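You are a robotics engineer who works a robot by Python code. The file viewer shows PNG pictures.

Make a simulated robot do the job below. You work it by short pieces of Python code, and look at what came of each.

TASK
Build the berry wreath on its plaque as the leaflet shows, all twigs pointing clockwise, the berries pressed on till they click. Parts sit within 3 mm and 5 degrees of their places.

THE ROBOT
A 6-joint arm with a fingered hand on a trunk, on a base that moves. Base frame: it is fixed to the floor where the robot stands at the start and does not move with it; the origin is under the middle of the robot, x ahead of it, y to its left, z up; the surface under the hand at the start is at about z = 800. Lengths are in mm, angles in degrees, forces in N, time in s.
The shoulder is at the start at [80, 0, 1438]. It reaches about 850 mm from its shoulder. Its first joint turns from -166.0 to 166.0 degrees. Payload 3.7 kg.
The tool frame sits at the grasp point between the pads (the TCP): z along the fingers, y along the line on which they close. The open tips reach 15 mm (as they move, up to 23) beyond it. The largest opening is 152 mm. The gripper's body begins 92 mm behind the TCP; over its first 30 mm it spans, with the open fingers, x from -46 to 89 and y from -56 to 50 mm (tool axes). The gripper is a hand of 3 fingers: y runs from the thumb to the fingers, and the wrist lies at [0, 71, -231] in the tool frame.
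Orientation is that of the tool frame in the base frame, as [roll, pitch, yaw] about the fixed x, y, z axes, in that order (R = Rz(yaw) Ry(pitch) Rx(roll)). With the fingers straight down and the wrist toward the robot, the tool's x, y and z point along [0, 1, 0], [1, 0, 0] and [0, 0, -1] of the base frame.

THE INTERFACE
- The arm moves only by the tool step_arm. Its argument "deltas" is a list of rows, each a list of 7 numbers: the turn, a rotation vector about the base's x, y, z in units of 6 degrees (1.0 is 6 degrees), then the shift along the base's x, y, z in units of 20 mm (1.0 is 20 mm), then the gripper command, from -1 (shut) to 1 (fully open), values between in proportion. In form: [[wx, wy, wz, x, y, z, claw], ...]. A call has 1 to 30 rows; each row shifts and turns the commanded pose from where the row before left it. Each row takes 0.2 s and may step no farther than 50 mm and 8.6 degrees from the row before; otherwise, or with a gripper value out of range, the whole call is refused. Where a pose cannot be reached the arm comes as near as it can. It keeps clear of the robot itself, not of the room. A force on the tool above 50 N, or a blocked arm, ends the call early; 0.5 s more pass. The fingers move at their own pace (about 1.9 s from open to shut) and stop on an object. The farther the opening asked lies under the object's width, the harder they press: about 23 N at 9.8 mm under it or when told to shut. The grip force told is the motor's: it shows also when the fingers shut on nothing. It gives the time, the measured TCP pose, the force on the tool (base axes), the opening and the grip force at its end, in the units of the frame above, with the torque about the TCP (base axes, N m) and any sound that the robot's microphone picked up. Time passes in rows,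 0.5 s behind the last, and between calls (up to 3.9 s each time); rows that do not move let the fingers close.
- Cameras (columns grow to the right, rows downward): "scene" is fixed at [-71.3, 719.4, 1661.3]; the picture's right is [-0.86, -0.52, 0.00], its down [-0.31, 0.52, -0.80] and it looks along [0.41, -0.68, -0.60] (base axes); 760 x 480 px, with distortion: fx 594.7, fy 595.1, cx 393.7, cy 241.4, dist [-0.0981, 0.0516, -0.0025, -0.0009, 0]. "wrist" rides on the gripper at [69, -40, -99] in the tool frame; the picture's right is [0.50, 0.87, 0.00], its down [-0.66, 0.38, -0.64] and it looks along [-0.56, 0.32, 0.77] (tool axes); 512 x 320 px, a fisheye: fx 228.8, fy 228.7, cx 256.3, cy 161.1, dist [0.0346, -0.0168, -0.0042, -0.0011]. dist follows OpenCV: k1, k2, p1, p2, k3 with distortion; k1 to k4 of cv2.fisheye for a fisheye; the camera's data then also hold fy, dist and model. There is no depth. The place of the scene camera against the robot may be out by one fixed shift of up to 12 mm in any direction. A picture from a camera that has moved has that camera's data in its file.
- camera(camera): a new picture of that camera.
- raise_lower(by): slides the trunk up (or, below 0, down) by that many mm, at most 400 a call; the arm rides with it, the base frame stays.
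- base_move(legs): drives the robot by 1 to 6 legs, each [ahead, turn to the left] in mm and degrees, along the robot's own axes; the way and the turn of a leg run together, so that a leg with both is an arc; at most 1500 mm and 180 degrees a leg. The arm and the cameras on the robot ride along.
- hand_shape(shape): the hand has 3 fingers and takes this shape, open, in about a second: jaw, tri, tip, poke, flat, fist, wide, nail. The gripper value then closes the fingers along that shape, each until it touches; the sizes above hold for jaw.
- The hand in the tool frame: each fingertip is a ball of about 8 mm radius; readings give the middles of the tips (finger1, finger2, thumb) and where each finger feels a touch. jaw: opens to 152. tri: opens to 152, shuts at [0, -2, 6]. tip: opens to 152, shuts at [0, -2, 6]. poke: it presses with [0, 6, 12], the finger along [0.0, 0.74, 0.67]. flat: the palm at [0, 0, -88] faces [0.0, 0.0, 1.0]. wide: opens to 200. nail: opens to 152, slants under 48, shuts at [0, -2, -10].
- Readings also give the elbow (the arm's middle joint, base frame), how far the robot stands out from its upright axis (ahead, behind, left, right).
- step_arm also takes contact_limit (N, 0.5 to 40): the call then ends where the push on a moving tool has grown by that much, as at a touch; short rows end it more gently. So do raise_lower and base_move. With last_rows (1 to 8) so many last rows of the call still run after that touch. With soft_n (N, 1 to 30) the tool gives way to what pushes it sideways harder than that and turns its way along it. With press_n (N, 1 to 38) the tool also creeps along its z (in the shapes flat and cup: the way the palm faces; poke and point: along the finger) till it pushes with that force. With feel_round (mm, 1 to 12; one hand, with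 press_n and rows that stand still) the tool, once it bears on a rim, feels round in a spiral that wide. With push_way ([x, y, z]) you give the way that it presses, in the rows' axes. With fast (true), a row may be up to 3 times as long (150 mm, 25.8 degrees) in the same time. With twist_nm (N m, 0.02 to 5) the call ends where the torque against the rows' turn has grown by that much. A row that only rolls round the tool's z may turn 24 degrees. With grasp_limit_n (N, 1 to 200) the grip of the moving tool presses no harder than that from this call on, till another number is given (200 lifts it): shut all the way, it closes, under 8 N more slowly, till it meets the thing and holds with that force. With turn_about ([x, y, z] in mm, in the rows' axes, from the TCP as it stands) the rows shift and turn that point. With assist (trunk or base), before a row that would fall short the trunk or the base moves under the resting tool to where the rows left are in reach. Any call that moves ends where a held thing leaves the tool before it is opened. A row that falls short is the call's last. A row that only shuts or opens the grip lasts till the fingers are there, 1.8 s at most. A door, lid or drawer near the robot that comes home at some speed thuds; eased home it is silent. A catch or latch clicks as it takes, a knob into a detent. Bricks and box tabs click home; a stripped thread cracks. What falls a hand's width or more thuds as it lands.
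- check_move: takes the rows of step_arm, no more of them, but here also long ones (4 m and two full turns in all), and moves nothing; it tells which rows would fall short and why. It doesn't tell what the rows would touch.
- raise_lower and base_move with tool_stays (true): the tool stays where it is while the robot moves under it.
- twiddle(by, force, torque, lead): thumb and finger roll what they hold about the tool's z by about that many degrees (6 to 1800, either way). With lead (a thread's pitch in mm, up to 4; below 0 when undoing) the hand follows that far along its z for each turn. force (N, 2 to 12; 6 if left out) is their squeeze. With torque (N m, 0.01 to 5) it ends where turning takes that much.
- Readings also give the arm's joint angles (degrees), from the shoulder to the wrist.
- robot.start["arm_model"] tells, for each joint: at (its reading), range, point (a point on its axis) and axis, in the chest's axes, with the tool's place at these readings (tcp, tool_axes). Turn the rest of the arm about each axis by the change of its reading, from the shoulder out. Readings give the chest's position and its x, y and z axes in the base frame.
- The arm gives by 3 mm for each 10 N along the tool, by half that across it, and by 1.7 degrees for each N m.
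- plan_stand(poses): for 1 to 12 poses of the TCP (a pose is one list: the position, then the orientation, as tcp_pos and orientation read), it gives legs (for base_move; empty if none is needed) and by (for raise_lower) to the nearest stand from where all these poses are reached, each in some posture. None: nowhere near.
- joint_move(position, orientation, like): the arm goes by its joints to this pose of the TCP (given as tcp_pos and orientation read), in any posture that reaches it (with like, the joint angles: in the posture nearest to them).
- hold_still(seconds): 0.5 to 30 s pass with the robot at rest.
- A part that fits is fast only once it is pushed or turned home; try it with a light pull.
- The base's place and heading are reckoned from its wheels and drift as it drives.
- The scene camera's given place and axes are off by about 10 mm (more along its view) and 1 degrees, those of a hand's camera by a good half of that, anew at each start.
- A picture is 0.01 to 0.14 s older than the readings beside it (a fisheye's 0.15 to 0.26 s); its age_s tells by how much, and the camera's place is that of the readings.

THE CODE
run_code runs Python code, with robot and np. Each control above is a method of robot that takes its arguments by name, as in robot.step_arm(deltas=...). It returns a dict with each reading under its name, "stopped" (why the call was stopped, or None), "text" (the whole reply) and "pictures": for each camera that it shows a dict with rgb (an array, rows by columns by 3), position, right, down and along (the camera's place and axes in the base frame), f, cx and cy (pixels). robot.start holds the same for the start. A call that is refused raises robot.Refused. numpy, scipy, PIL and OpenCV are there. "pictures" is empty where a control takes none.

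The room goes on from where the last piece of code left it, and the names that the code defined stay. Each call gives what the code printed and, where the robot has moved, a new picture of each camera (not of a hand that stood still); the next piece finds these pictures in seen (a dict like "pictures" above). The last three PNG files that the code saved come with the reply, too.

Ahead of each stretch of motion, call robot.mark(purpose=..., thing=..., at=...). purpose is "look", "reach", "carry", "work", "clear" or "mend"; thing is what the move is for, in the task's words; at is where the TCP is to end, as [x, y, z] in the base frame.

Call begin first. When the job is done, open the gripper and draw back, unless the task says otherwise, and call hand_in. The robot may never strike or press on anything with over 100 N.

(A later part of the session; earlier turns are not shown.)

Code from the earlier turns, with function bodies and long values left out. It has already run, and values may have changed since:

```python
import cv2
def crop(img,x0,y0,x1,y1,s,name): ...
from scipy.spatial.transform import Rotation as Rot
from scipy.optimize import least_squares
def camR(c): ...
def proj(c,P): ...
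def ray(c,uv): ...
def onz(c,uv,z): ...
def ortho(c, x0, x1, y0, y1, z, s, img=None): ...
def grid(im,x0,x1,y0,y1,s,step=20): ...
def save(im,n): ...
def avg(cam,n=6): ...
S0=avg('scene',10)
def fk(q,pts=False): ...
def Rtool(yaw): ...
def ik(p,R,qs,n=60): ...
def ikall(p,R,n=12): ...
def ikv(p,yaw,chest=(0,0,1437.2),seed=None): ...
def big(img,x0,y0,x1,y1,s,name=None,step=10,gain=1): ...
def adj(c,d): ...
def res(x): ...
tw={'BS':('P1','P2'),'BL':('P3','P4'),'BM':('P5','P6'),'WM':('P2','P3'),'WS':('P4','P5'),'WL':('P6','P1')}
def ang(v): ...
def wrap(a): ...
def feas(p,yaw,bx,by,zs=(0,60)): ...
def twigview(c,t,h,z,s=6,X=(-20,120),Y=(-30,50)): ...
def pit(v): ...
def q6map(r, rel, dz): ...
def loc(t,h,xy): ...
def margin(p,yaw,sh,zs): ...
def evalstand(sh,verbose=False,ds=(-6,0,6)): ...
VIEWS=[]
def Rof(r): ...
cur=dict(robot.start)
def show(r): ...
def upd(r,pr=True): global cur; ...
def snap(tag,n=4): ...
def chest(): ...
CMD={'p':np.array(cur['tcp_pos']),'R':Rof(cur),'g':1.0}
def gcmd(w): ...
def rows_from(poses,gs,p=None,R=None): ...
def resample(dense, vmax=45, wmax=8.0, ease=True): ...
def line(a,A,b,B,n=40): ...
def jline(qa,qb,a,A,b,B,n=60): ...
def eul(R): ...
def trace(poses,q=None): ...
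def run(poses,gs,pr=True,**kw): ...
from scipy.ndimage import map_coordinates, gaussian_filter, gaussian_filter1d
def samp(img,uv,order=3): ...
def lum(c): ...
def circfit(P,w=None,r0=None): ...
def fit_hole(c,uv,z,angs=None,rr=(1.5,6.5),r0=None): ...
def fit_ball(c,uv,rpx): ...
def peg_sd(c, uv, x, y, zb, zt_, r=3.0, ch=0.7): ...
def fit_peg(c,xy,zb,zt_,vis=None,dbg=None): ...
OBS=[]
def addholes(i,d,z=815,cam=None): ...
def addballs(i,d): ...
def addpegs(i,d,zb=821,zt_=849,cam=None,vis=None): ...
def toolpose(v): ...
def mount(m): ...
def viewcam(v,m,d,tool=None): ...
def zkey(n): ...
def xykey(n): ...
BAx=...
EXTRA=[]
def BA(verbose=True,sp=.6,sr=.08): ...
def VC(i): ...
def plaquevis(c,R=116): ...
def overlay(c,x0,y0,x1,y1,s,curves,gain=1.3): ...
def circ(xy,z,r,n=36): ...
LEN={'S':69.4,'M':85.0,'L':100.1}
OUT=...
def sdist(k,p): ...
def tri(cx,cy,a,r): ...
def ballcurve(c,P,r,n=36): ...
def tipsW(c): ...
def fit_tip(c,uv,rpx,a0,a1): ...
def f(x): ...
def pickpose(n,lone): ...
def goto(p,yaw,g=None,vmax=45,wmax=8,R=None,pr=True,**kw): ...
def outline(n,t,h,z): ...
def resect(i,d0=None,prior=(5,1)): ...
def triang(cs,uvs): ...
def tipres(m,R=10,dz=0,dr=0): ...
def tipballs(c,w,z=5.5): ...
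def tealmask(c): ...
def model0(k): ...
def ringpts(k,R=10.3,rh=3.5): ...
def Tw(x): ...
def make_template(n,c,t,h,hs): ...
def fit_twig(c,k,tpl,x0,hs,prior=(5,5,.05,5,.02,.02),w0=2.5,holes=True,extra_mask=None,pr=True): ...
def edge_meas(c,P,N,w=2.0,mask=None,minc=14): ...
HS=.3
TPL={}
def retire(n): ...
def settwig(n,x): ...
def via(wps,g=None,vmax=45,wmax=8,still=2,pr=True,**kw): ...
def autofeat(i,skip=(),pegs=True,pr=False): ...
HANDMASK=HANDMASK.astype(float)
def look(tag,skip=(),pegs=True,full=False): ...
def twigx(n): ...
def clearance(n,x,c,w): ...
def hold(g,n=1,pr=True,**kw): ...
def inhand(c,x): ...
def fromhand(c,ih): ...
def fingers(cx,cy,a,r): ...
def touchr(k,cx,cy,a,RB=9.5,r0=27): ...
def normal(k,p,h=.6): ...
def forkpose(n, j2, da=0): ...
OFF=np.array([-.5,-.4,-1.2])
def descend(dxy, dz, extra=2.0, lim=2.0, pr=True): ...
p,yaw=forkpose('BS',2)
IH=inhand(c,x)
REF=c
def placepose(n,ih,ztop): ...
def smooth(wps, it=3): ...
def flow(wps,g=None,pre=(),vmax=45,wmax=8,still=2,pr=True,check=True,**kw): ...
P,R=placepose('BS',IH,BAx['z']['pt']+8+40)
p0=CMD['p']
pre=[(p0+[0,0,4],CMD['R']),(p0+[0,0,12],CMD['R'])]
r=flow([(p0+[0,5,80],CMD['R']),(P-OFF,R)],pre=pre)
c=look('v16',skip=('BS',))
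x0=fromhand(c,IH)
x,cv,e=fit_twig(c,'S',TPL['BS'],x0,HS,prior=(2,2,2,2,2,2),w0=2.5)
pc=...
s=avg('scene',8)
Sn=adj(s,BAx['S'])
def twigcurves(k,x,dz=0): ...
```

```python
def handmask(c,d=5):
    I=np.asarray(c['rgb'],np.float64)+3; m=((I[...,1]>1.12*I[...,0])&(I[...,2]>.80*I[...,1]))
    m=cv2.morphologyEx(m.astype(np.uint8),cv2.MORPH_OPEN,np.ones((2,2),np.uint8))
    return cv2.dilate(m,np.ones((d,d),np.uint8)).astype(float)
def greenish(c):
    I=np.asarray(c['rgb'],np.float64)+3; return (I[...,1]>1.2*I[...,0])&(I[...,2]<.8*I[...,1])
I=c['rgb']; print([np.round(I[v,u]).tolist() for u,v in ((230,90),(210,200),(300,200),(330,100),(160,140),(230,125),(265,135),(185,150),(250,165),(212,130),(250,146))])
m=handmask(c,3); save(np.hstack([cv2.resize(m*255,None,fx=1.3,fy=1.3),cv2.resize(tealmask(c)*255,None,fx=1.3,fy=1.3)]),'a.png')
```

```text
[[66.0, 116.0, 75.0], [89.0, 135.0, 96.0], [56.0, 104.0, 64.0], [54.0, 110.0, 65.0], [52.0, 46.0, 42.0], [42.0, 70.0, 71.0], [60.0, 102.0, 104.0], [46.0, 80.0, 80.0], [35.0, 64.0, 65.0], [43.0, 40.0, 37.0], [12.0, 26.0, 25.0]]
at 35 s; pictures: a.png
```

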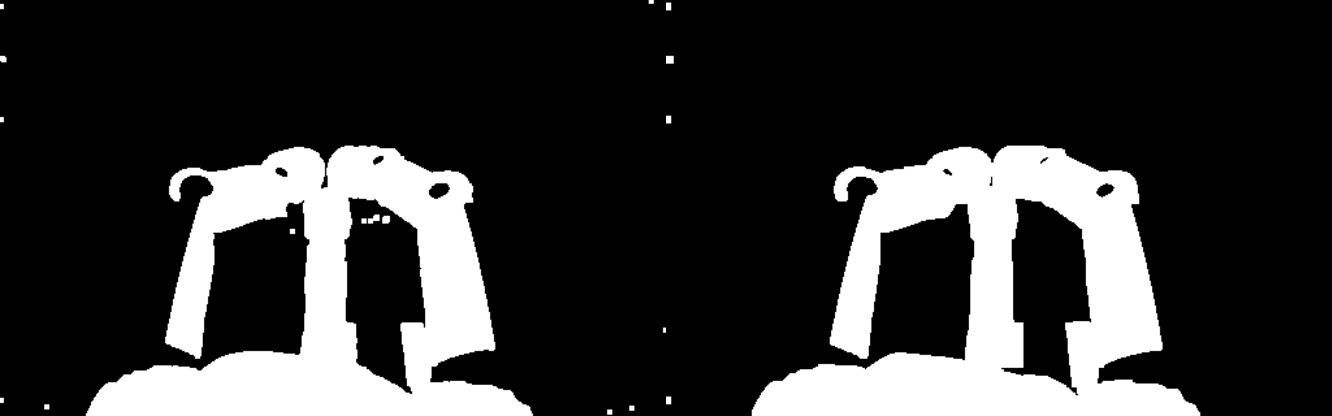

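```python
from scipy.ndimage import distance_transform_edt as edt
GX0,GY0,GS=-30,-45,10.
SDF={}
def build_sdf(key,poly,L,R=10.3):
    S=4; W,H=int(165*GS*S/2),int(110*GS*S/2); k=GS*S/2; im=np.zeros((H,W),np.uint8)
    cv2.fillPoly(im,[np.int32(np.round((np.array(poly)-[GX0,GY0])*k*16))],1,cv2.LINE_8,4)
    d=(edt(im==0)-edt(im==1)); d=(d-.5*np.sign(d))/k; d=d[::2,::2]
    Y,X=np.mgrid[:d.shape[0],:d.shape[1]]; X=X/GS+GX0; Y=Y/GS+GY0
    SDF[key]=np.minimum(d,np.minimum(np.hypot(X,Y),np.hypot(X-L,Y))-R)
def sdfat(key,Q): return map_coordinates(SDF[key],[(Q[...,1]-GY0)*GS,(Q[...,0]-GX0)*GS],order=1,mode='nearest')
TH=8.0
def render(c,key,x,V,shape,sig,rh=3.5):
    o,R=Tw(x); Vl=V@R; cl=R.T@(c['position']-o); L=LEN[key[1]]
    def plane(z): return cl[:2]+Vl[:,:2]*((z-cl[2])/Vl[:,2])[:,None]
    def topx(d):
        d=d.reshape(shape); gy,gx=np.gradient(d); return d,np.hypot(gx,gy)
    Q0=plane(-.15); Qm=Q0.reshape(shape+(2,)); J=np.stack([np.gradient(Qm,axis=1),np.gradient(Qm,axis=0)],-1).reshape(-1,2,2)
    def pxd(Q,fn):
        d=fn(Q); g=np.c_[fn(Q+[.4,0])-fn(Q-[.4,0]),fn(Q+[0,.4])-fn(Q-[0,.4])]; g/=np.linalg.norm(g,axis=1)[:,None]+1e-6
        return d/np.maximum(np.linalg.norm(np.einsum('ni,nij->nj',g,J),axis=1),.2)
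    fs=lambda Q:sdfat(key,Q)
    dt=pxd(Q0,fs); zs=np.linspace(-.15,-TH+.15,13); Qs=np.stack([plane(z) for z in zs]); k=fs(Qs).argmin(0); ds=pxd(Qs[k,np.arange(len(k))],fs)
    dh=pxd(plane(0),lambda Q:np.minimum(np.hypot(Q[:,0],Q[:,1]),np.hypot(Q[:,0]-L,Q[:,1]))-rh)
    sg=lambda d:1/(1+np.exp(np.clip(d/(sig*.6),-30,30)))
    at,as_,ah=sg(dt),sg(np.minimum(ds,dt)),sg(dh)
    return np.stack([1-as_,as_-at,at*(1-ah),at*ah],-1).reshape(shape+(4,)),np.minimum.reduce([np.abs(dt),np.abs(ds),np.abs(dh)]).reshape(shape)
def localcol(A,I,w,s):
    K=A.shape[-1]; g=lambda z:gaussian_filter(z,(s,s)+(0,)*(z.ndim-2),mode='constant')
    M=g(A[..., :,None]*A[...,None,:]*w[...,None,None]); B=g(A[...,:,None]*I[...,None,:]*w[...,None,None])
    Mg=M.sum((0,1))+1e-3*np.eye(K); Cg=np.linalg.solve(Mg,B.sum((0,1))); lam=.004
    return np.linalg.solve(M+lam*np.eye(K),B+lam*Cg)
def rfit(cams,key,x0,prior,iters=7,pr=True,start=None):
    # cams: list of (camera, mask, psf sigma)
    x=np.array(x0 if start is None else start,float); D=[]
    for c,m,sig in cams:
        uv=proj(c,np.r_[twigcurves(key[1],x),twigcurves(key[1],x,-8)]); Hh,Ww=c['rgb'].shape[:2]
        lo=np.maximum(np.floor(uv.min(0)-8),0).astype(int); hi=np.minimum(np.ceil(uv.max(0)+8),[Ww-1,Hh-1]).astype(int)
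        U,Vv=np.meshgrid(np.arange(lo[0],hi[0]+1),np.arange(lo[1],hi[1]+1)); V=ray(c,np.c_[U.ravel(),Vv.ravel()].astype(float))
        D.append((c,V,U.shape,np.asarray(c['rgb'],float)[Vv,U],1-m[Vv,U],sig,lo,hi))
    st=np.array([.05,.05,.05,.05,.05,.05])
    for it in range(iters):
        Js=[np.diag(1/np.array(prior))]; rs=[(x0-x)/np.array(prior)]; info=[]
        for c,V,sh,I,w,sig,lo,hi in D:
            sg=sig*(1.8 if it<2 else 1); Ib=I if it>=2 else gaussian_filter(I*w[...,None],(sig*1.5,sig*1.5,0))/(gaussian_filter(w,sig*1.5)[...,None]+1e-6)
            A,de=render(c,key,x,V,sh,sg); ww=w*(de<4.5); C=localcol(A,Ib,ww,4.0 if c['model']=='fisheye' else 2.5)
            P=np.einsum('hwk,hwkc->hwc',A,C); e=Ib-P; b=(w>.5)&(de<2.0); en=np.linalg.norm(e,axis=2); s0=max(2.5,1.2*np.median(en[b])) if b.any() else 3
            rw=(1/np.sqrt(1+(en/(2*s0))**2)/s0/2.2)[b]
            J=np.stack([np.einsum('hwk,hwkc->hwc',render(c,key,x+np.eye(6)[j]*st[j],V,sh,sg)[0]-A,C)[b]/st[j] for j in range(6)],-1)
            Js.append((J*rw[:,None,None]).reshape(-1,6)); rs.append((e[b]*rw[:,None]).ravel()); info.append((int(b.sum()),round(float(s0),1)))
        J=np.concatenate(Js); r=np.concatenate(rs); H=np.linalg.inv(J.T@J); dx=H@J.T@r; x=x+dx*1.3 if it<iters-2 else x+dx
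    o,R=Tw(x); L=LEN[key[1]]; G=np.zeros((3,6)); G[:,:3]=np.eye(3)
    for j in (3,4): G[:,j]=(Tw(x+np.eye(6)[j]*.1)[1][:,0]-R[:,0])*L/.1
    if pr: print('rfit',np.round(x,2),'sd',np.round(np.sqrt(np.diag(H)),2),'head',np.round(o+R[:,0]*L,2),'sd',np.round(np.sqrt(np.diag(G@H@G.T)),2),info,'last',np.abs(dx).max().round(2))
    return x
def refine_outline(n,views,poly=None):
    k=n[1]; P=np.array(OUT[k],float) if poly is None else poly
    Q=np.concatenate([np.linspace(a,b,max(1,int(np.linalg.norm(b-a)/1.0)),endpoint=False) for a,b in zip(P,np.roll(P,-1,0))])
    for it in range(2):
        T=np.roll(Q,-1,0)-np.roll(Q,1,0); T/=np.linalg.norm(T,axis=1)[:,None]; N=np.c_[-T[:,1],T[:,0]]; offs=[]
        for c,x in views:
            o,R=Tw(x); off,ok=edge_meas(c,o+np.c_[Q,np.full(len(Q),-HS)]@R.T,np.c_[N,np.zeros(len(Q))]@R.T,1.6,tealmask(c)); offs.append(np.where(ok,off,np.nan))
        import warnings
        with warnings.catch_warnings():
            warnings.simplefilter('ignore'); off=np.nanmedian(offs,0)
        good=np.isfinite(off)&(np.minimum(np.hypot(*Q.T),np.hypot(Q[:,0]-LEN[k],Q[:,1]))>11.3)
        o2=gaussian_filter1d(np.where(good,off,0),1.2,mode='wrap')/(gaussian_filter1d(good*1.,1.2,mode='wrap')+.1)
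        Q=Q+N*o2[:,None]
    return Q
FLAT=(5,5,.03,5,.01,.01)
BA(False)
XY=BAx['xy']; zt_=BAx['z']['tw']
build_sdf('BS',OUT['S'],LEN['S'])
tag={v['tag']:i for i,v in enumerate(VIEWS)}
x3=np.r_[XY['BSt_1'],zt_,ang(XY['BSh_1']-XY['BSt_1']),0,0]
vs=[(VC(3),x3)]
for tg,g in (('v6',(613.7,-62,-82.6)),('v9',(618.4,-63.5,-85.4)),('v11',(616.6,-66,-88.3)),('v14',(622.2,-67.5,-90.6))):
    cc=VC(tag[tg]); vs.append((cc,fit_twig(cc,'S',TPL['BS'],np.r_[g[:2],zt_,g[2],0,0],HS)[0]))
POLY={'BS':refine_outline('BS',vs)}; build_sdf('BS',POLY['BS'],LEN['S'])
vs2=[(cc,rfit([(cc,handmask(cc,5),.7)],'BS',xx,FLAT)) for cc,xx in vs]
POLY['BS']=refine_outline('BS',vs2,POLY['BS']); build_sdf('BS',POLY['BS'],LEN['S'])
def polycurve(n,x,dz=0):
    o,R=Tw(x); Q=POLY[n]; L=LEN[n[1]]; Q=Q[(np.hypot(*Q.T)>10.3)&(np.hypot(Q[:,0]-L,Q[:,1])>10.3)]; Q=np.r_[Q,ringpts(n[1])[0]]
    return o+np.c_[Q,np.full(len(Q),dz)]@R.T
def tcv(n,x): return [(polycurve(n,x),(0,255,0)),(polycurve(n,x,-8)[::2],(0,120,255))]
save(np.vstack([overlay(vs2[0][0],180,70,320,135,8,tcv('BS',vs2[0][1])),overlay(vs2[4][0],180,90,320,170,8,tcv('BS',vs2[4][1]))]),'a.png')
```

```text
cost 45.7 n 337 mount [ 3.35  5.23 -8.69  0.73 -0.71  0.2   0.03  0.19 -0.11] +- [0.4  0.38 0.55 0.11 0.11 0.15 0.15 0.44 0.4 ]
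z {'tw': (820.49, 0.5), 'be': (819.1, 0.58), 'pb': (830.99, 0.6), 'pt': (856.74, 0.56)}
15 [ 0.34 -0.29  0.11 -0.04 -0.01 -0.01] BLt(0.1,-0.1) BMh(-0.1,0.1) WLh(-0.0,0.1) WMt(-0.1,0.1) WSh(0.1,-0.1) WSt(0.0,0.0) P2(0.1,-0.0) P2T(-0.0,0.0) BMt(0.0,-0.0)
16 [-0.01 -1.04  0.12 -0.05 -0.02 -0.01] BMh(-0.0,-0.0) BMt(0.0,0.0) P6(0.2,-0.6) P6T(-0.1,0.4)
twig [613.88 -61.45 820.48 -82.76   0.    -0.    -0.01  -0.04   0.04] sd [0.11 0.07 0.05 0.11 0.02 0.02] n [61 31 16] mad 0.12 head [ 622.63 -130.3   820.48]
twig [618.6  -62.97 820.47 -85.62   0.     0.    -0.02   0.02   0.12] sd [0.14 0.08 0.06 0.14 0.02 0.02] n [57 29 17] mad 0.14 head [ 623.9  -132.16  820.47]
twig [616.77 -65.45 820.47 -88.51   0.     0.    -0.04  -0.     0.13] sd [0.15 0.09 0.06 0.16 0.02 0.02] n [53 25 17] mad 0.14 head [ 618.57 -134.83  820.47]
twig [622.36 -66.95 820.49 -90.79   0.     0.    -0.01   0.    -0.19] sd [0.29 0.09 0.05 0.29 0.02 0.02] n [44 15  4] mad 0.12 head [ 621.39 -136.35  820.49]
rfit [599.38 -56.7  820.49 -80.68  -0.     0.  ] sd [0.03 0.02 0.03 0.03 0.01 0.01] head [ 610.62 -125.18  820.5 ] sd [0.03 0.02 0.03] [(1563, 6.1)] last 0.0
rfit [614.03 -61.31 820.5  -82.73  -0.    -0.  ] sd [0.05 0.03 0.03 0.05 0.01 0.01] head [ 622.82 -130.15  820.5 ] sd [0.03 0.03 0.03] [(1635, 6.3)] last 0.0
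rfit [618.74 -62.93 820.48 -85.64   0.    -0.  ] sd [0.05 0.02 0.03 0.05 0.01 0.01] head [ 624.02 -132.13  820.48] sd [0.03 0.02 0.03] [(1617, 6.0)] last 0.0
rfit [616.93 -65.55 820.48 -88.54   0.     0.  ] sd [0.06 0.03 0.03 0.06 0.01 0.01] head [ 618.7  -134.92  820.48] sd [0.04 0.03 0.03] [(1463, 6.5)] last 0.0
rfit [622.42 -66.88 820.5  -90.76  -0.    -0.  ] sd [0.06 0.02 0.03 0.06 0.01 0.01] head [ 621.5  -136.28  820.5 ] sd [0.03 0.02 0.03] [(1267, 5.1)] last 0.0
at 35 s; pictures: a.png
```

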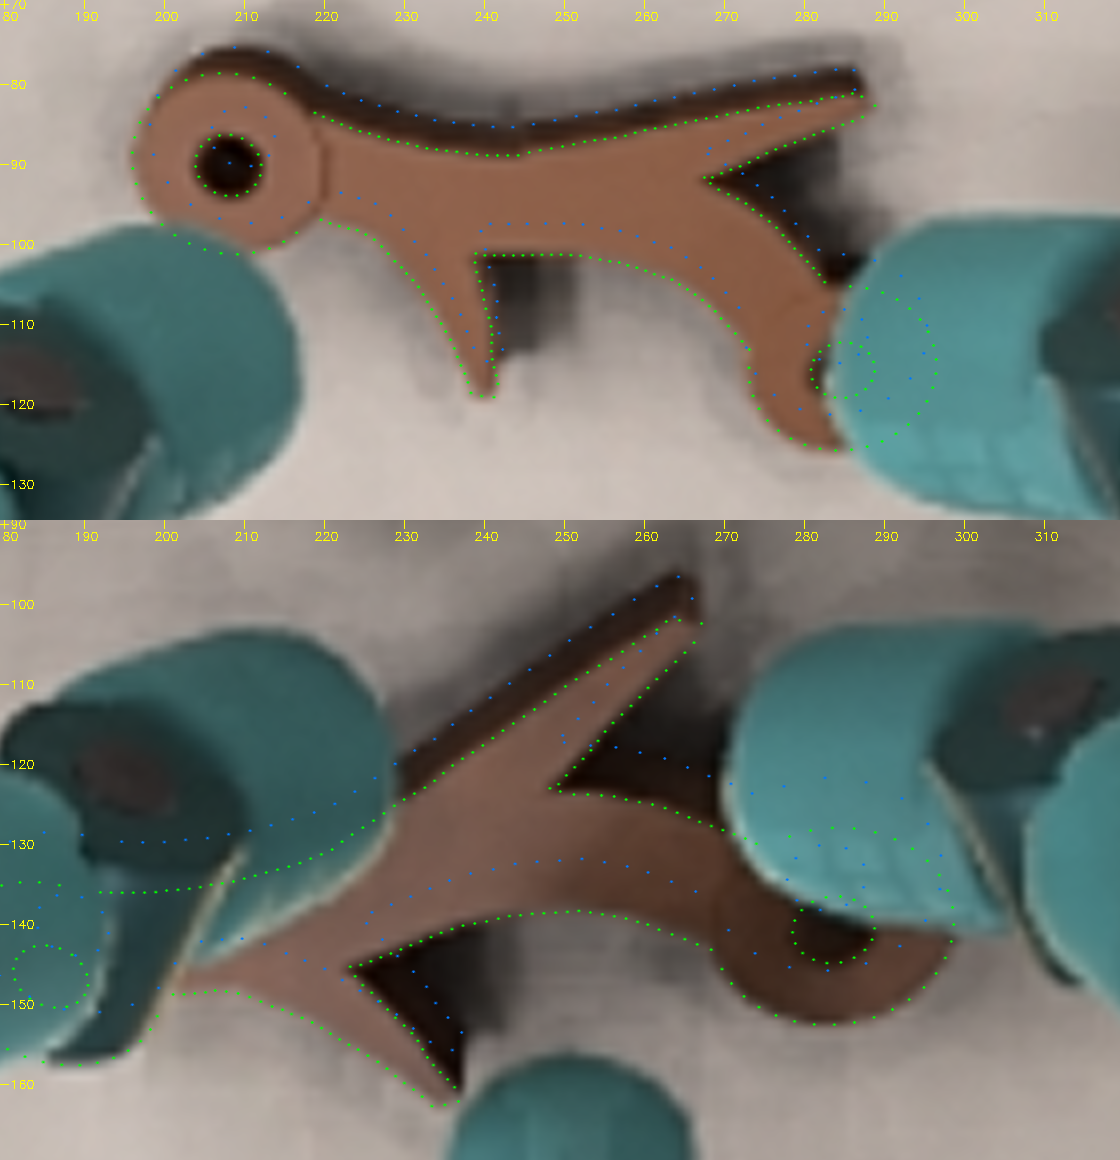

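```python
XY=BAx['xy']; Z=BAx['z']
P6=np.array([XY['P%d'%i] for i in range(1,7)]); x_,e=circfit(P6); PC=x_[:2]; print('peg circle',x_,e)
def fit_peg2(c,xy,zb,zt_,vis,sig=.45,fixtop=False,zlo=None):
    I=np.asarray(c['rgb'],np.float64); x=np.array([xy[0],xy[1],zt_,3.0]); zlo=zb if zlo is None else zlo
    for it in range(3):
        e=proj(c,[[x[0],x[1],zlo],[x[0],x[1],x[2]]]); lo=np.maximum(np.floor(e.min(0)-12),0).astype(int); hi=np.minimum(np.ceil(e.max(0)+12),[I.shape[1]-1,I.shape[0]-1]).astype(int)
        U,Vv=np.meshgrid(np.arange(lo[0],hi[0]+1),np.arange(lo[1],hi[1]+1)); uv=np.c_[U.ravel(),Vv.ravel()].astype(float); Ic=I[Vv,U]
        sd=peg_sd(c,uv,x[0],x[1],zlo,x[2],x[3]); m=(sd<4)&(Ic.reshape(-1,3).sum(1)>25)&vis(uv)
        if m.sum()<25: return None
        sg=sig*(1.6 if it==0 else 1)
        al=lambda p,u:1/(1+np.exp(np.clip(peg_sd(c,u,p[0],p[1],zlo,p[2],p[3])/sg,-30,30)))
        # chroma that does not change with shading
        G=((Ic[...,0]-.8*Ic[...,1])/(Ic[...,0]+Ic[...,1]+10)).ravel(); a=al(x,uv)
        if (m&(a>.6)).sum()<4: return None
        fg=np.percentile(G[m&(a>.6)],70); bg=np.median(G[m&(sd>1.5)]); t=np.clip((G[m]-bg)/(fg-bg),0,1); u=uv[m]
        s=least_squares(lambda p:np.r_[al(p,u)-t,(p[3]-3)*.5,(p[2]-zt_)*(5 if fixtop else .05)],x,loss='soft_l1',f_scale=.3); x=s.x
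    e=proj(c,[[x[0],x[1],zb],[x[0],x[1],x[2]]])
    return e[0],e[1],x,np.sqrt(np.mean(s.fun**2))
S2=adj(S0,BAx['S'])
OBS[:]=[o for o in OBS if not(o[0]=='S' and o[1][0]=='P')]
for k in range(1,7):
    n='P%d'%k; pb_,pt_,x,e=fit_peg2(S2,XY[n],Z['pb'],Z['pt'],plaquevis(S2,119),.4,fixtop=k in(2,3)); print('S',n,np.round(x,2),np.round(x[:2]-XY[n],2),round(e,3))
    OBS.append(['S',n,pb_,.2]); OBS.append(['S',n+'T',pt_,.2])
c=VC(16); hm=handmask(c,5)
OBS[:]=[o for o in OBS if not(o[0]==16 and o[1][0]=='P')]
for n in ('P1','P2','P4','P6'):
    pv=plaquevis(c,119); pb_,pt_,x,e=fit_peg2(c,XY[n],Z['pb'],Z['pt'],lambda uv:pv(uv)&(samp(hm,uv,0)<.5),fixtop=n!='P6'); print(16,n,np.round(x,2),np.round(x[:2]-XY[n],2),round(e,3))
    OBS.append([16,n,pb_,.2]); OBS.append([16,n+'T',pt_,.3])
addholes(16,{'WSt':proj(c,[*XY['WSt'],Z['tw']])[0],'WSh':proj(c,[*XY['WSh'],Z['tw']])[0],'WMh':proj(c,[*XY['WMh'],Z['tw']])[0],'BLt':proj(c,[*XY['BLt'],Z['tw']])[0]},Z['tw'],c)
BA(True)
for n,(a,b) in tw.items(): print(n,np.linalg.norm(XY[a]-XY[b]).round(2))
```

```text
peg circle [536.5356004  109.14940704  85.69506951] 0.19593636748106308
S P1 [607.97 155.7  856.56   4.29] [-0.15  0.13] 0.057
S P2 [619.76  86.56 856.75   4.3 ] [0.57 0.11] 0.117
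S P3 [559.18  26.36 856.75   4.44] [-0.31 -0.09] 0.123
S P4 [464.98  62.54 856.68   4.17] [ 0.21 -0.07] 0.056
S P5 [453.72 131.08 856.54   4.33] [ 0.   -0.11] 0.054
S P6 [514.19 191.18 856.59   4.23] [ 0.82 -0.68] 0.05
16 P1 [608.22 155.46 856.74   3.03] [ 0.1  -0.11] 0.065
16 P2 [619.21  86.95 856.74   3.27] [0.02 0.5 ] 0.068
16 P4 [465.88  62.72 856.74   3.27] [1.1  0.11] 0.125
16 P6 [512.33 192.33 855.3    3.09] [-1.04  0.47] 0.095
16 WSt [389.4  175.24] r 2.95 e 0.33 [515.6 -70.3 820.5]
16 WSh [429.32 169.59] r 3.23 e 0.27 [ 526.2 -138.3  820.5]
16 WMh [466.15 152.01] r 3.04 e 0.25 [ 561.2 -200.6  820.5]
16 BLt [485.01  57.99] r 3.37 e 0.13 [ 700.3 -156.7  820.5]
cost 52.4 n 357 mount [ 3.28  5.2  -8.65  0.66 -0.73  0.18  0.01  0.3   0.1 ] +- [0.39 0.36 0.53 0.09 0.1  0.15 0.13 0.43 0.35]
z {'tw': (820.52, 0.5), 'be': (819.08, 0.56), 'pb': (830.76, 0.54), 'pt': (856.51, 0.52)}
0 [ 0.11  0.84  0.63  0.   -0.02  0.02] BLt(0.1,0.1) BLh(-0.1,0.1) BMh(0.0,-0.1) BSh_1(-0.0,-0.1) WLt(-0.1,-0.1) WLh(0.2,0.2) WMt(0.1,0.2) WMh(0.0,-0.1) b6(-0.0,0.0) b5(-0.1,-0.0)
1 [-0.18  0.37 -0.6  -0.01  0.03 -0.02] BLt(-0.1,0.1) BLh(0.2,-0.0) WLh(0.0,-0.1) WMt(-0.1,0.0) b6(-0.1,-0.1)
2 [-0.05  0.3   0.99 -0.08 -0.05  0.06] BSh_1(0.0,0.0) BLt(-0.0,-0.0) BLh(-0.0,0.0) WLt(-0.1,-0.0) WLh(0.1,0.0) WMt(0.1,-0.1) WSh(-0.1,-0.0) b3(-0.0,-0.0)
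3 [-0.34  0.75  0.26 -0.01 -0.15  0.1 ] BSt_1(-0.0,-0.0) BMh(0.0,0.1) BLt(-0.0,0.0) BLh(-0.0,-0.0) WSt(-0.0,-0.0) WMh(0.1,-0.1) WLh(-0.0,0.2) b1(0.1,0.1) b2(0.0,-0.0) b4(0.0,0.0) b5(0.1,-0.0) b6(0.1,0.1) P2(-0.2,-0.1) P2T(-0.2,-0.1) P3(0.0,-0.0) P3T(-0.1,0.0) P4(-0.0,0.0) P4T(0.2,-0.4)
4 [-1.53  0.03  3.53 -0.03  0.21 -0.02] WSt(-0.0,0.0) WMh(0.1,0.2) BMh(0.0,-0.0) BLt(-0.1,0.0) BLh(0.0,0.0) b1(-0.0,0.0) b2(0.0,0.0) b4(0.0,-0.1) b5(-0.0,0.0) b6(0.0,-0.0)
5 [-0.08  0.59  0.06 -0.02  0.01 -0.3 ] WSt(-0.0,-0.1) WMh(0.2,0.0) BMh(0.1,-0.1) BLt(-0.1,0.0) BLh(-0.1,0.1) b1(-0.0,-0.1) b2(-0.1,0.1) b4(-0.0,0.1) b5(-0.0,-0.0) b6(0.0,0.0)
6 [-0.51  0.28 -0.24 -0.03  0.   -0.02] BLt(-0.0,0.0) BLh(-0.0,0.1) BMh(-0.0,-0.1) WLt(0.1,0.0) WMh(-0.2,0.1) WSt(0.2,0.0) P3(0.0,0.1) P3T(0.1,-0.0) BMt(0.0,-0.0)
7 [-0.35  0.18 -0.3   0.04  0.05 -0.02] BLh(-0.0,-0.0) BMh(-0.1,0.0) P3(-0.1,0.1) P3T(-0.1,0.1) BMt(0.1,-0.0)
8 [ 0.32  0.17 -1.5   0.    0.01  0.07] BLh(0.0,0.0) BMh(-0.0,-0.1) WMh(0.2,-0.1) P3(-0.0,0.1) P3T(0.1,-0.1) BMt(0.0,0.0)
9 [-0.35 -0.03  0.13  0.09  0.02  0.17] BLt(-0.1,0.0) BLh(0.0,-0.1) BMh(0.1,0.0) WLh(0.0,-0.0) WMh(-0.0,-0.0) WSt(0.2,-0.0) P3(-0.1,0.3) P3T(0.1,-0.1) BMt(-0.0,0.0)
10 [ 0.66  0.03 -0.07  0.   -0.04  0.03] BLt(0.0,-0.0) BLh(-0.0,-0.0) BMh(0.0,0.0) WLh(-0.0,-0.1) WMh(-0.4,-0.0) P3(0.1,-0.0) P3T(0.1,-0.1) BMt(-0.1,0.0)
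11 [0.16 0.12 0.15 0.01 0.02 0.05] BLt(-0.1,-0.0) BLh(0.1,-0.1) BMh(0.0,0.1) WLh(0.1,0.0) WMh(0.1,0.1) WSt(-0.1,0.1) P3(0.0,-0.0) P3T(-0.0,-0.1) BMt(-0.0,-0.0)
12 [ 0.34 -0.41 -0.39 -0.02  0.01  0.03] BLt(0.0,-0.1) BLh(0.0,0.0) BMh(-0.0,0.0) WLh(0.1,0.0) P3(0.0,-0.0) P3T(-0.0,0.0) BMt(0.0,0.0)
13 [ 0.16 -0.01  0.03  0.01 -0.01 -0.02] BLt(-0.0,0.0) BLh(0.0,-0.0) BMh(0.0,0.0) b2(0.0,-0.1) P3(-0.0,0.1) P3T(-0.0,-0.0) BMt(0.0,-0.0)
14 [-0.57  0.03  0.76  0.04 -0.02 -0.08] BLt(0.0,-0.0) BLh(-0.0,0.0) BMh(0.0,-0.0) WLh(-0.1,0.1) WMt(-0.1,-0.1) WSt(-0.2,0.0) P2(0.2,-0.1) P2T(-0.0,0.1) BMt(-0.1,0.0)
15 [ 0.35 -0.28  0.15 -0.03 -0.01 -0.01] BLt(0.1,-0.1) BMh(-0.1,0.0) WLh(-0.0,0.1) WMt(-0.1,0.1) WSh(0.0,-0.0) WSt(-0.0,0.0) P2(0.0,-0.0) P2T(-0.0,-0.0) BMt(0.0,-0.0)
16 [-0.02 -1.02  0.15 -0.06  0.01  0.  ] BMh(-0.1,0.0) BMt(0.0,0.0) P1(-0.1,0.1) P1T(-0.0,0.1) P2(0.1,-0.0) P2T(0.1,-0.1) P4(-0.0,0.2) P4T(-0.0,0.1) P6(0.2,-0.7) P6T(-0.1,0.2) WSt(-0.1,0.0) WSh(0.0,-0.1) WMh(0.1,-0.0) BLt(0.0,-0.1)
S [ -5.9    1.97 -15.78  -0.16   0.24  -0.16] BLt(0.1,-0.1) BLh(0.1,0.2) BMt(0.1,-0.3) BMh(-0.1,0.2) BSt_1(0.1,-0.3) BSh_1(-0.2,0.2) WLt(-0.0,-0.0) WLh(0.0,0.0) WMt(0.2,0.0) WMh(-0.1,-0.0) WSt(0.0,-0.1) WSh(0.0,-0.1) b6(-0.1,0.0) b5(-0.0,0.2) b4(0.0,0.0) b3(0.0,-0.1) b2(0.0,0.1) b1(-0.1,-0.1) P1(-0.0,-0.2) P1T(-0.0,-0.3) P2(0.1,0.1) P2T(0.1,0.1) P3(-0.1,-0.0) P3T(-0.1,-0.0) P4(-0.0,-0.1) P4T(-0.0,-0.1) P5(-0.0,0.1) P5T(0.0,-0.1) P6(0.1,0.3) P6T(0.1,0.2)
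{'BLh': [716.55, -255.67], 'BLt': [700.52, -156.9], 'BMh': [693.56, -112.58], 'BMt': [679.9, -28.83], 'BSh_1': [610.46, -125.24], 'BSt_1': [599.27, -56.81], 'P1': [607.96, 155.55], 'P2': [619.09, 86.86], 'P3': [559.32, 26.56], 'P4': [464.99, 62.58], 'P5': [453.44, 131.36], 'P6': [513.29, 191.85], 'WLh': [635.34, -278.71], 'WLt': [619.19, -179.88], 'WMh': [561.31, -201.13], 'WMt': [568.36, -286.24], 'WSh': [526.26, -138.66], 'WSt': [515.42, -70.37], 'b1': [464.82, -77.5], 'b2': [461.77, -116.13], 'b3': [472.03, -163.53], 'b4': [477.1, -208.92], 'b5': [484.54, -255.36], 'b6': [484.02, -294.64]}
BS 69.59
BL 100.97
BM 85.11
WM 84.9
WS 69.74
WL 101.38
at 35 s; pictures: none, as the robot has not moved
```

```python
PA=np.radians(-np.cumsum([0,48,60,72,48,60])); PAT=85*np.c_[np.cos(PA),np.sin(PA)]
def pattern(m,Z,XY):
    P=np.array([XY['P%d'%i] for i in range(1,7)]); a=P-P.mean(0); b=PAT-PAT.mean(0)
    th=np.arctan2((b[:,0]*a[:,1]-b[:,1]*a[:,0]).sum(),(a*b).sum()); R=np.array([[np.cos(th),-np.sin(th)],[np.sin(th),np.cos(th)]])
    return ((a-b@R.T)/.08).ravel()
LEN.update(S=69.15,M=85.0,L=99.92); build_sdf('BS',POLY['BS'],LEN['S'])
EXTRA.append(pattern)
EXTRA.append(lambda m,Z,XY:[(np.linalg.norm(XY[a]-XY[b])-LEN[a[1]])/.1 for a,b in [(k,k[:2]+'h'+k[3:]) for k in XY if k[0] in 'BW' and k[2]=='t'] if b in XY])
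for o in OBS:
    if o[0]==16 and o[1]=='P6': o[3]=.6
BA(False); XY=BAx['xy']; Z=BAx['z']; print({k:np.round(XY[k],2).tolist() for k in XY if k[0]=='P'})
c=VC(16); Sn=adj(s,BAx['S']); S2=adj(S0,BAx['S'])
# bias check of the scene fit on the twig's first place
x3=np.r_[XY['BSt_1'],Z['tw'],ang(XY['BSh_1']-XY['BSt_1']),0,0]; print(np.round(x3,2)); rfit([(S2,np.zeros((480,760)),.7)],'BS',x3,FLAT)
IH=inhand(VC(15),rfit([(VC(15),handmask(VC(15),5),.7)],'BS',np.r_[618.2,-68.6,Z['tw'],-87,0,0],FLAT))
x0=fromhand(c,IH); x0[2]-=6; print('pred',np.round(x0,2))
hm=handmask(c,3); hm[160:185,215:222]=1; hm[160:180,264:302]=np.maximum(hm[160:180,264:302],(c['rgb'][160:180,264:302,2]>120))
sm=handmask(Sn,3); sm[255:277,250:258]=1
xa=rfit([(c,hm,.7)],'BS',x0,(3,3,2,3,3,3),iters=10)
xb=rfit([(c,hm,.7),(Sn,sm,.7)],'BS',x0,(3,3,2,3,3,3),iters=10,start=xa)
save(overlay(c,190,95,320,185,9,tcv('BS',xb),1.8),'a.png'); save(overlay(Sn,220,255,270,305,18,tcv('BS',xb),1.5),'b.png')
```

```text
cost 54.7 n 375 mount [ 3.31  5.3  -8.73  0.69 -0.7   0.19  0.07  0.36  0.07] +- [0.38 0.35 0.51 0.09 0.1  0.15 0.12 0.43 0.35]
z {'tw': (820.56, 0.47), 'be': (819.19, 0.54), 'pb': (830.86, 0.52), 'pt': (856.64, 0.51)}
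15 [ 0.35 -0.27  0.15 -0.02 -0.01 -0.03] BLt(0.1,-0.1) BMh(-0.1,0.0) WLh(-0.1,0.1) WMt(-0.2,0.1) WSh(0.1,-0.1) WSt(-0.0,0.0) P2(0.0,-0.1) P2T(-0.1,-0.0) BMt(0.0,0.0)
16 [-0.08 -1.23 -0.2  -0.13  0.    0.04] BMh(-0.0,0.1) BMt(-0.0,0.0) P1(-0.0,-0.0) P1T(0.0,0.0) P2(-0.1,-0.0) P2T(-0.0,0.0) P4(0.1,0.1) P4T(0.2,0.1) P6(0.5,-1.3) P6T(0.2,-0.3) WSt(-0.2,0.1) WSh(0.1,-0.0) WMh(0.1,0.0) BLt(0.1,-0.1)
{'P2': [619.25, 86.72], 'P3': [559.34, 26.54], 'P4': [465.9, 62.18], 'P1': [608.29, 155.05], 'P5': [454.95, 130.44], 'P6': [514.92, 190.66]}
[599.36 -56.88 820.56 -80.7    0.     0.  ]
rfit [598.88 -56.16 820.56 -80.81   0.     0.  ] sd [0.1  0.09 0.03 0.13 0.01 0.01] head [ 609.92 -124.42  820.56] sd [0.09 0.08 0.03] [(477, 6.4)] last 0.07
rfit [618.36 -68.59 820.56 -86.96  -0.    -0.  ] sd [0.06 0.03 0.03 0.06 0.01 0.01] head [ 622.03 -137.64  820.57] sd [0.04 0.03 0.03] [(742, 5.6)] last 0.0
pred [606.5  154.69 899.24 -81.27   0.1    0.06]
rfit [610.67 156.5  899.41 -85.01  -1.5    1.53] sd [0.22 0.08 0.24 0.17 0.22 0.3 ] head [616.69  87.64 901.23] sd [0.21 0.06 0.33] [(481, 7.2)] last 0.01
rfit [609.71 156.59 898.31 -85.08  -1.11   0.3 ] sd [0.12 0.06 0.1  0.13 0.17 0.28] head [615.64  87.71 899.65] sd [0.09 0.05 0.15] [(480, 8.0), (351, 7.3)] last 0.04
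at 35 s; pictures: a.png, b.png
```

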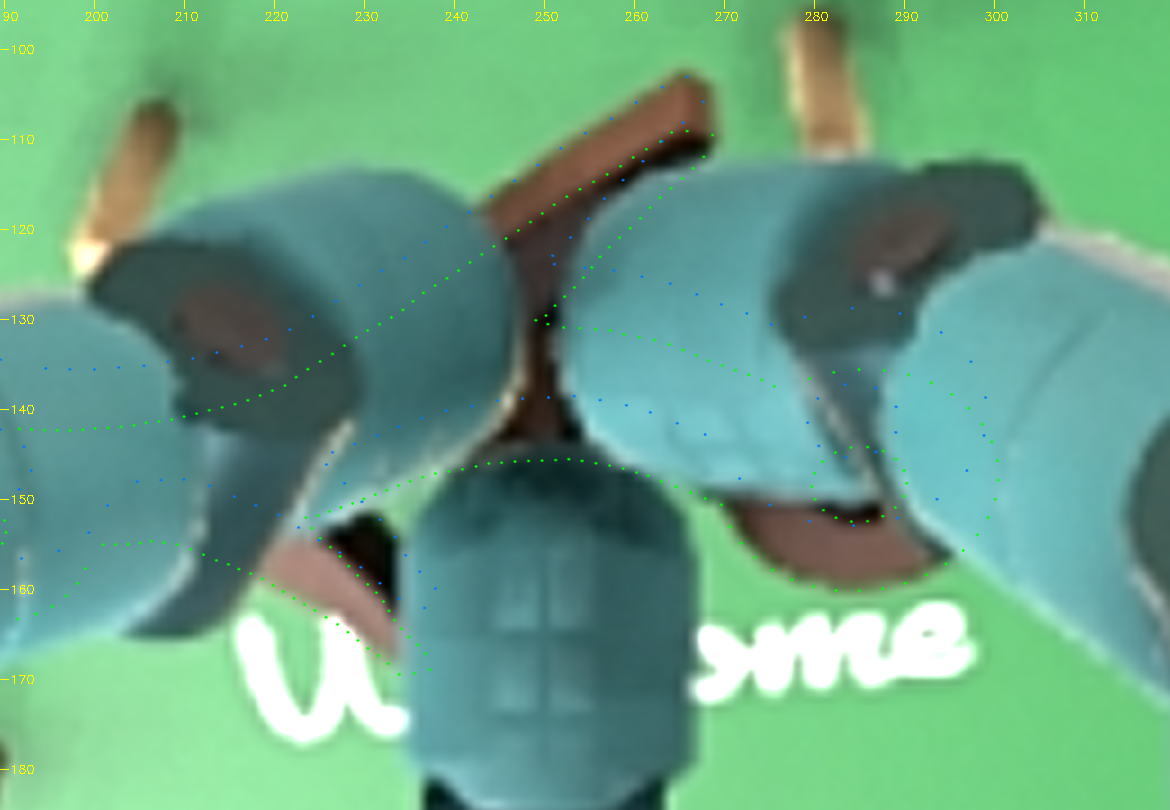

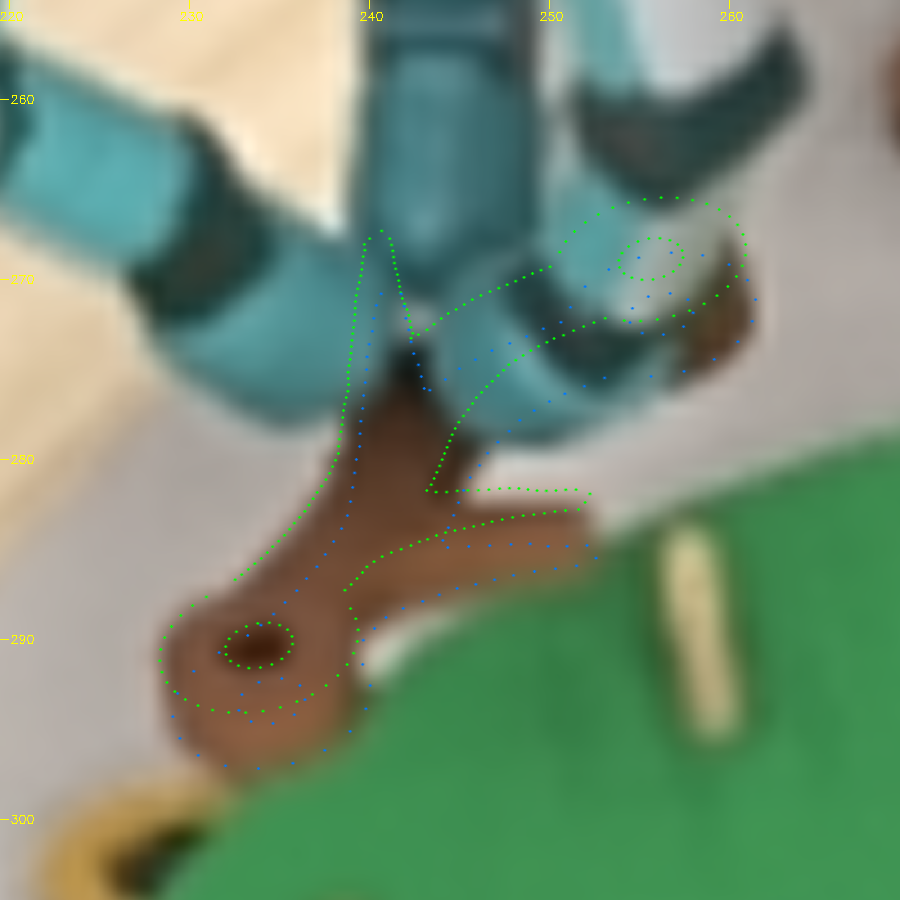

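```python
xm=(xa+xb)/2; xm[5]=1.3
IH=inhand(c,xm); REF=c
def correct(c,x,n,ztop):
    # new commanded pose that brings the held twig from x to its place at height ztop
    ih=inhand(c,x); P,R=placepose(n,ih,ztop); dR=R@c['RtE'].T
    return CMD['p']+(P-c['tcpE']),dR@CMD['R']
P,R=correct(c,xm,'BS',Z['pt']+8+3); print(P,eul(R))
via([(P,R)],vmax=14,wmax=3)
def look2(tag_,skip=(),pegs=(),pr=True):
    snap(tag_); i=len(VIEWS)-1; autofeat(i,skip,False,pr); c=VC(i); hm=np.maximum(handmask(c,5),0); pv=plaquevis(c,119); Z=BAx['z']
    for n in pegs:
        uv=proj(c,[[*BAx['xy'][n],Z['pb']],[*BAx['xy'][n],Z['pt']]])
        if uv.min()<8 or uv[:,0].max()>503 or uv[:,1].max()>311: continue
        vis=lambda uv:pv(uv)&(samp(np.maximum(hm,HANDMASK),uv,0)<.5)
        if vis(np.linspace(uv[0],uv[1],10)).mean()<.5: continue
        r=fit_peg2(c,BAx['xy'][n],Z['pb'],Z['pt'],vis,fixtop=True)
        if r is None: continue
        print('  peg',n,np.round(r[2],2),np.round(r[2][:2]-BAx['xy'][n],2),round(r[3],3))
        if r[3]<.13 and abs(r[2][3]-3)<.4: OBS.append([i,n,r[0],.3]); OBS.append([i,n+'T',r[1],.3])
    if any(o[0]==i for o in OBS): BAx['d'][i]=resect(i,prior=(.7,.08))
    c=VC(i); print('tcpE',np.round(c['tcpE'],2),eul(c['RtE']),'cmd',np.round(CMD['p'],2),eul(CMD['R']),'off',np.round(c['tcpE']-CMD['p'],2))
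    return c
c=look2('v17',('BS',),('P3','P4','P5','P6'))
s=avg('scene',8); Sn=adj(s,BAx['S'])
x0=fromhand(c,IH); print('pred',np.round(x0,2)); print(XY['P1'],XY['P2'])
hm=handmask(c,3); sm=handmask(Sn,3)
xa=rfit([(c,hm,.7)],'BS',x0,(2,2,1,2,1.5,1.5),iters=8)
pc=[(np.r_[circ(BAx['xy'][k],BAx['z']['pt'],3,10),circ(BAx['xy'][k],BAx['z']['pb'],3,10)],(255,255,0)) for k in ('P1','P2','P3','P4','P5','P6')]
save(np.vstack([big(REF['rgb'],190,95,320,175,8,None,10,1.8),overlay(c,190,95,320,175,8,tcv('BS',xa)+pc,1.8)]),'a.png'); save(overlay(Sn,220,265,275,325,18,tcv('BS',xa)+pc,1.5),'b.png')
```

```text
[631.1105278  109.29298984 881.24368462] [-179.6    2.   -25.1]
time_s 36.1 | tcp_pos [629.8, 109.0, 880.9] | orientation [-179.7, 1.8, -25.0] | wrist_force [0.0, 0.2, -0.2] | moment [0.01, 0.01, -0.01] | grip_width 10.0 | grasp_force 7.3 | fingertips [[8.8, 5.4, 5.2], [-10.8, 5.5, 5.1], [0.4, -10.7, 4.4]] | joint angles [-5.8, 20.5, 0.0, 82.8, 34.9, -82.7, 123.3] | chest position [114.2, 0.0, 1391.6] | stopped None
    mean force [-0.14, 0.1, -0.5]
    touch [[6.1, 7.1, 14.9], [-11.0, 3.7, 14.4], [-3.3, -11.8, 13.9]]
    joints allow a turn about the tool's z of [40.0, -70.0]
features ['BMh', 'BMt']
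  peg P4 [462.82  62.02 856.64   3.34] [-3.08 -0.17] 0.177
  peg P5 [452.74 131.56 856.64   2.72] [-2.21  1.13] 0.184
  peg P6 [512.75 191.74 856.64   2.96] [-2.17  1.07] 0.095
resect [-0.01 -0.24 -1.12 -0.05 -0.04 -0.02] [('BMh', [0.0, -0.1]), ('BMt', [-0.0, 0.1]), ('P6', [0.1, -0.3]), ('P6T', [0.0, -0.1])]
tcpE [630.26 109.15 879.66] [-179.7    1.7  -25. ] cmd [631.11 109.29 881.24] [-179.6    2.   -25.1] off [-0.85 -0.14 -1.59]
pred [609.65 154.06 866.44 -80.64  -0.27   0.25]
[608.29123235 155.04670856] [619.25188172  86.71501731]
rfit [610.21 154.15 866.7  -80.73  -0.66   0.89] sd [0.2  0.07 0.18 0.16 0.2  0.25] head [621.35  85.91 867.49] sd [0.18 0.06 0.27] [(486, 5.4)] last 0.01
at 36 s; pictures: scene, wrist, a.png, b.png
```

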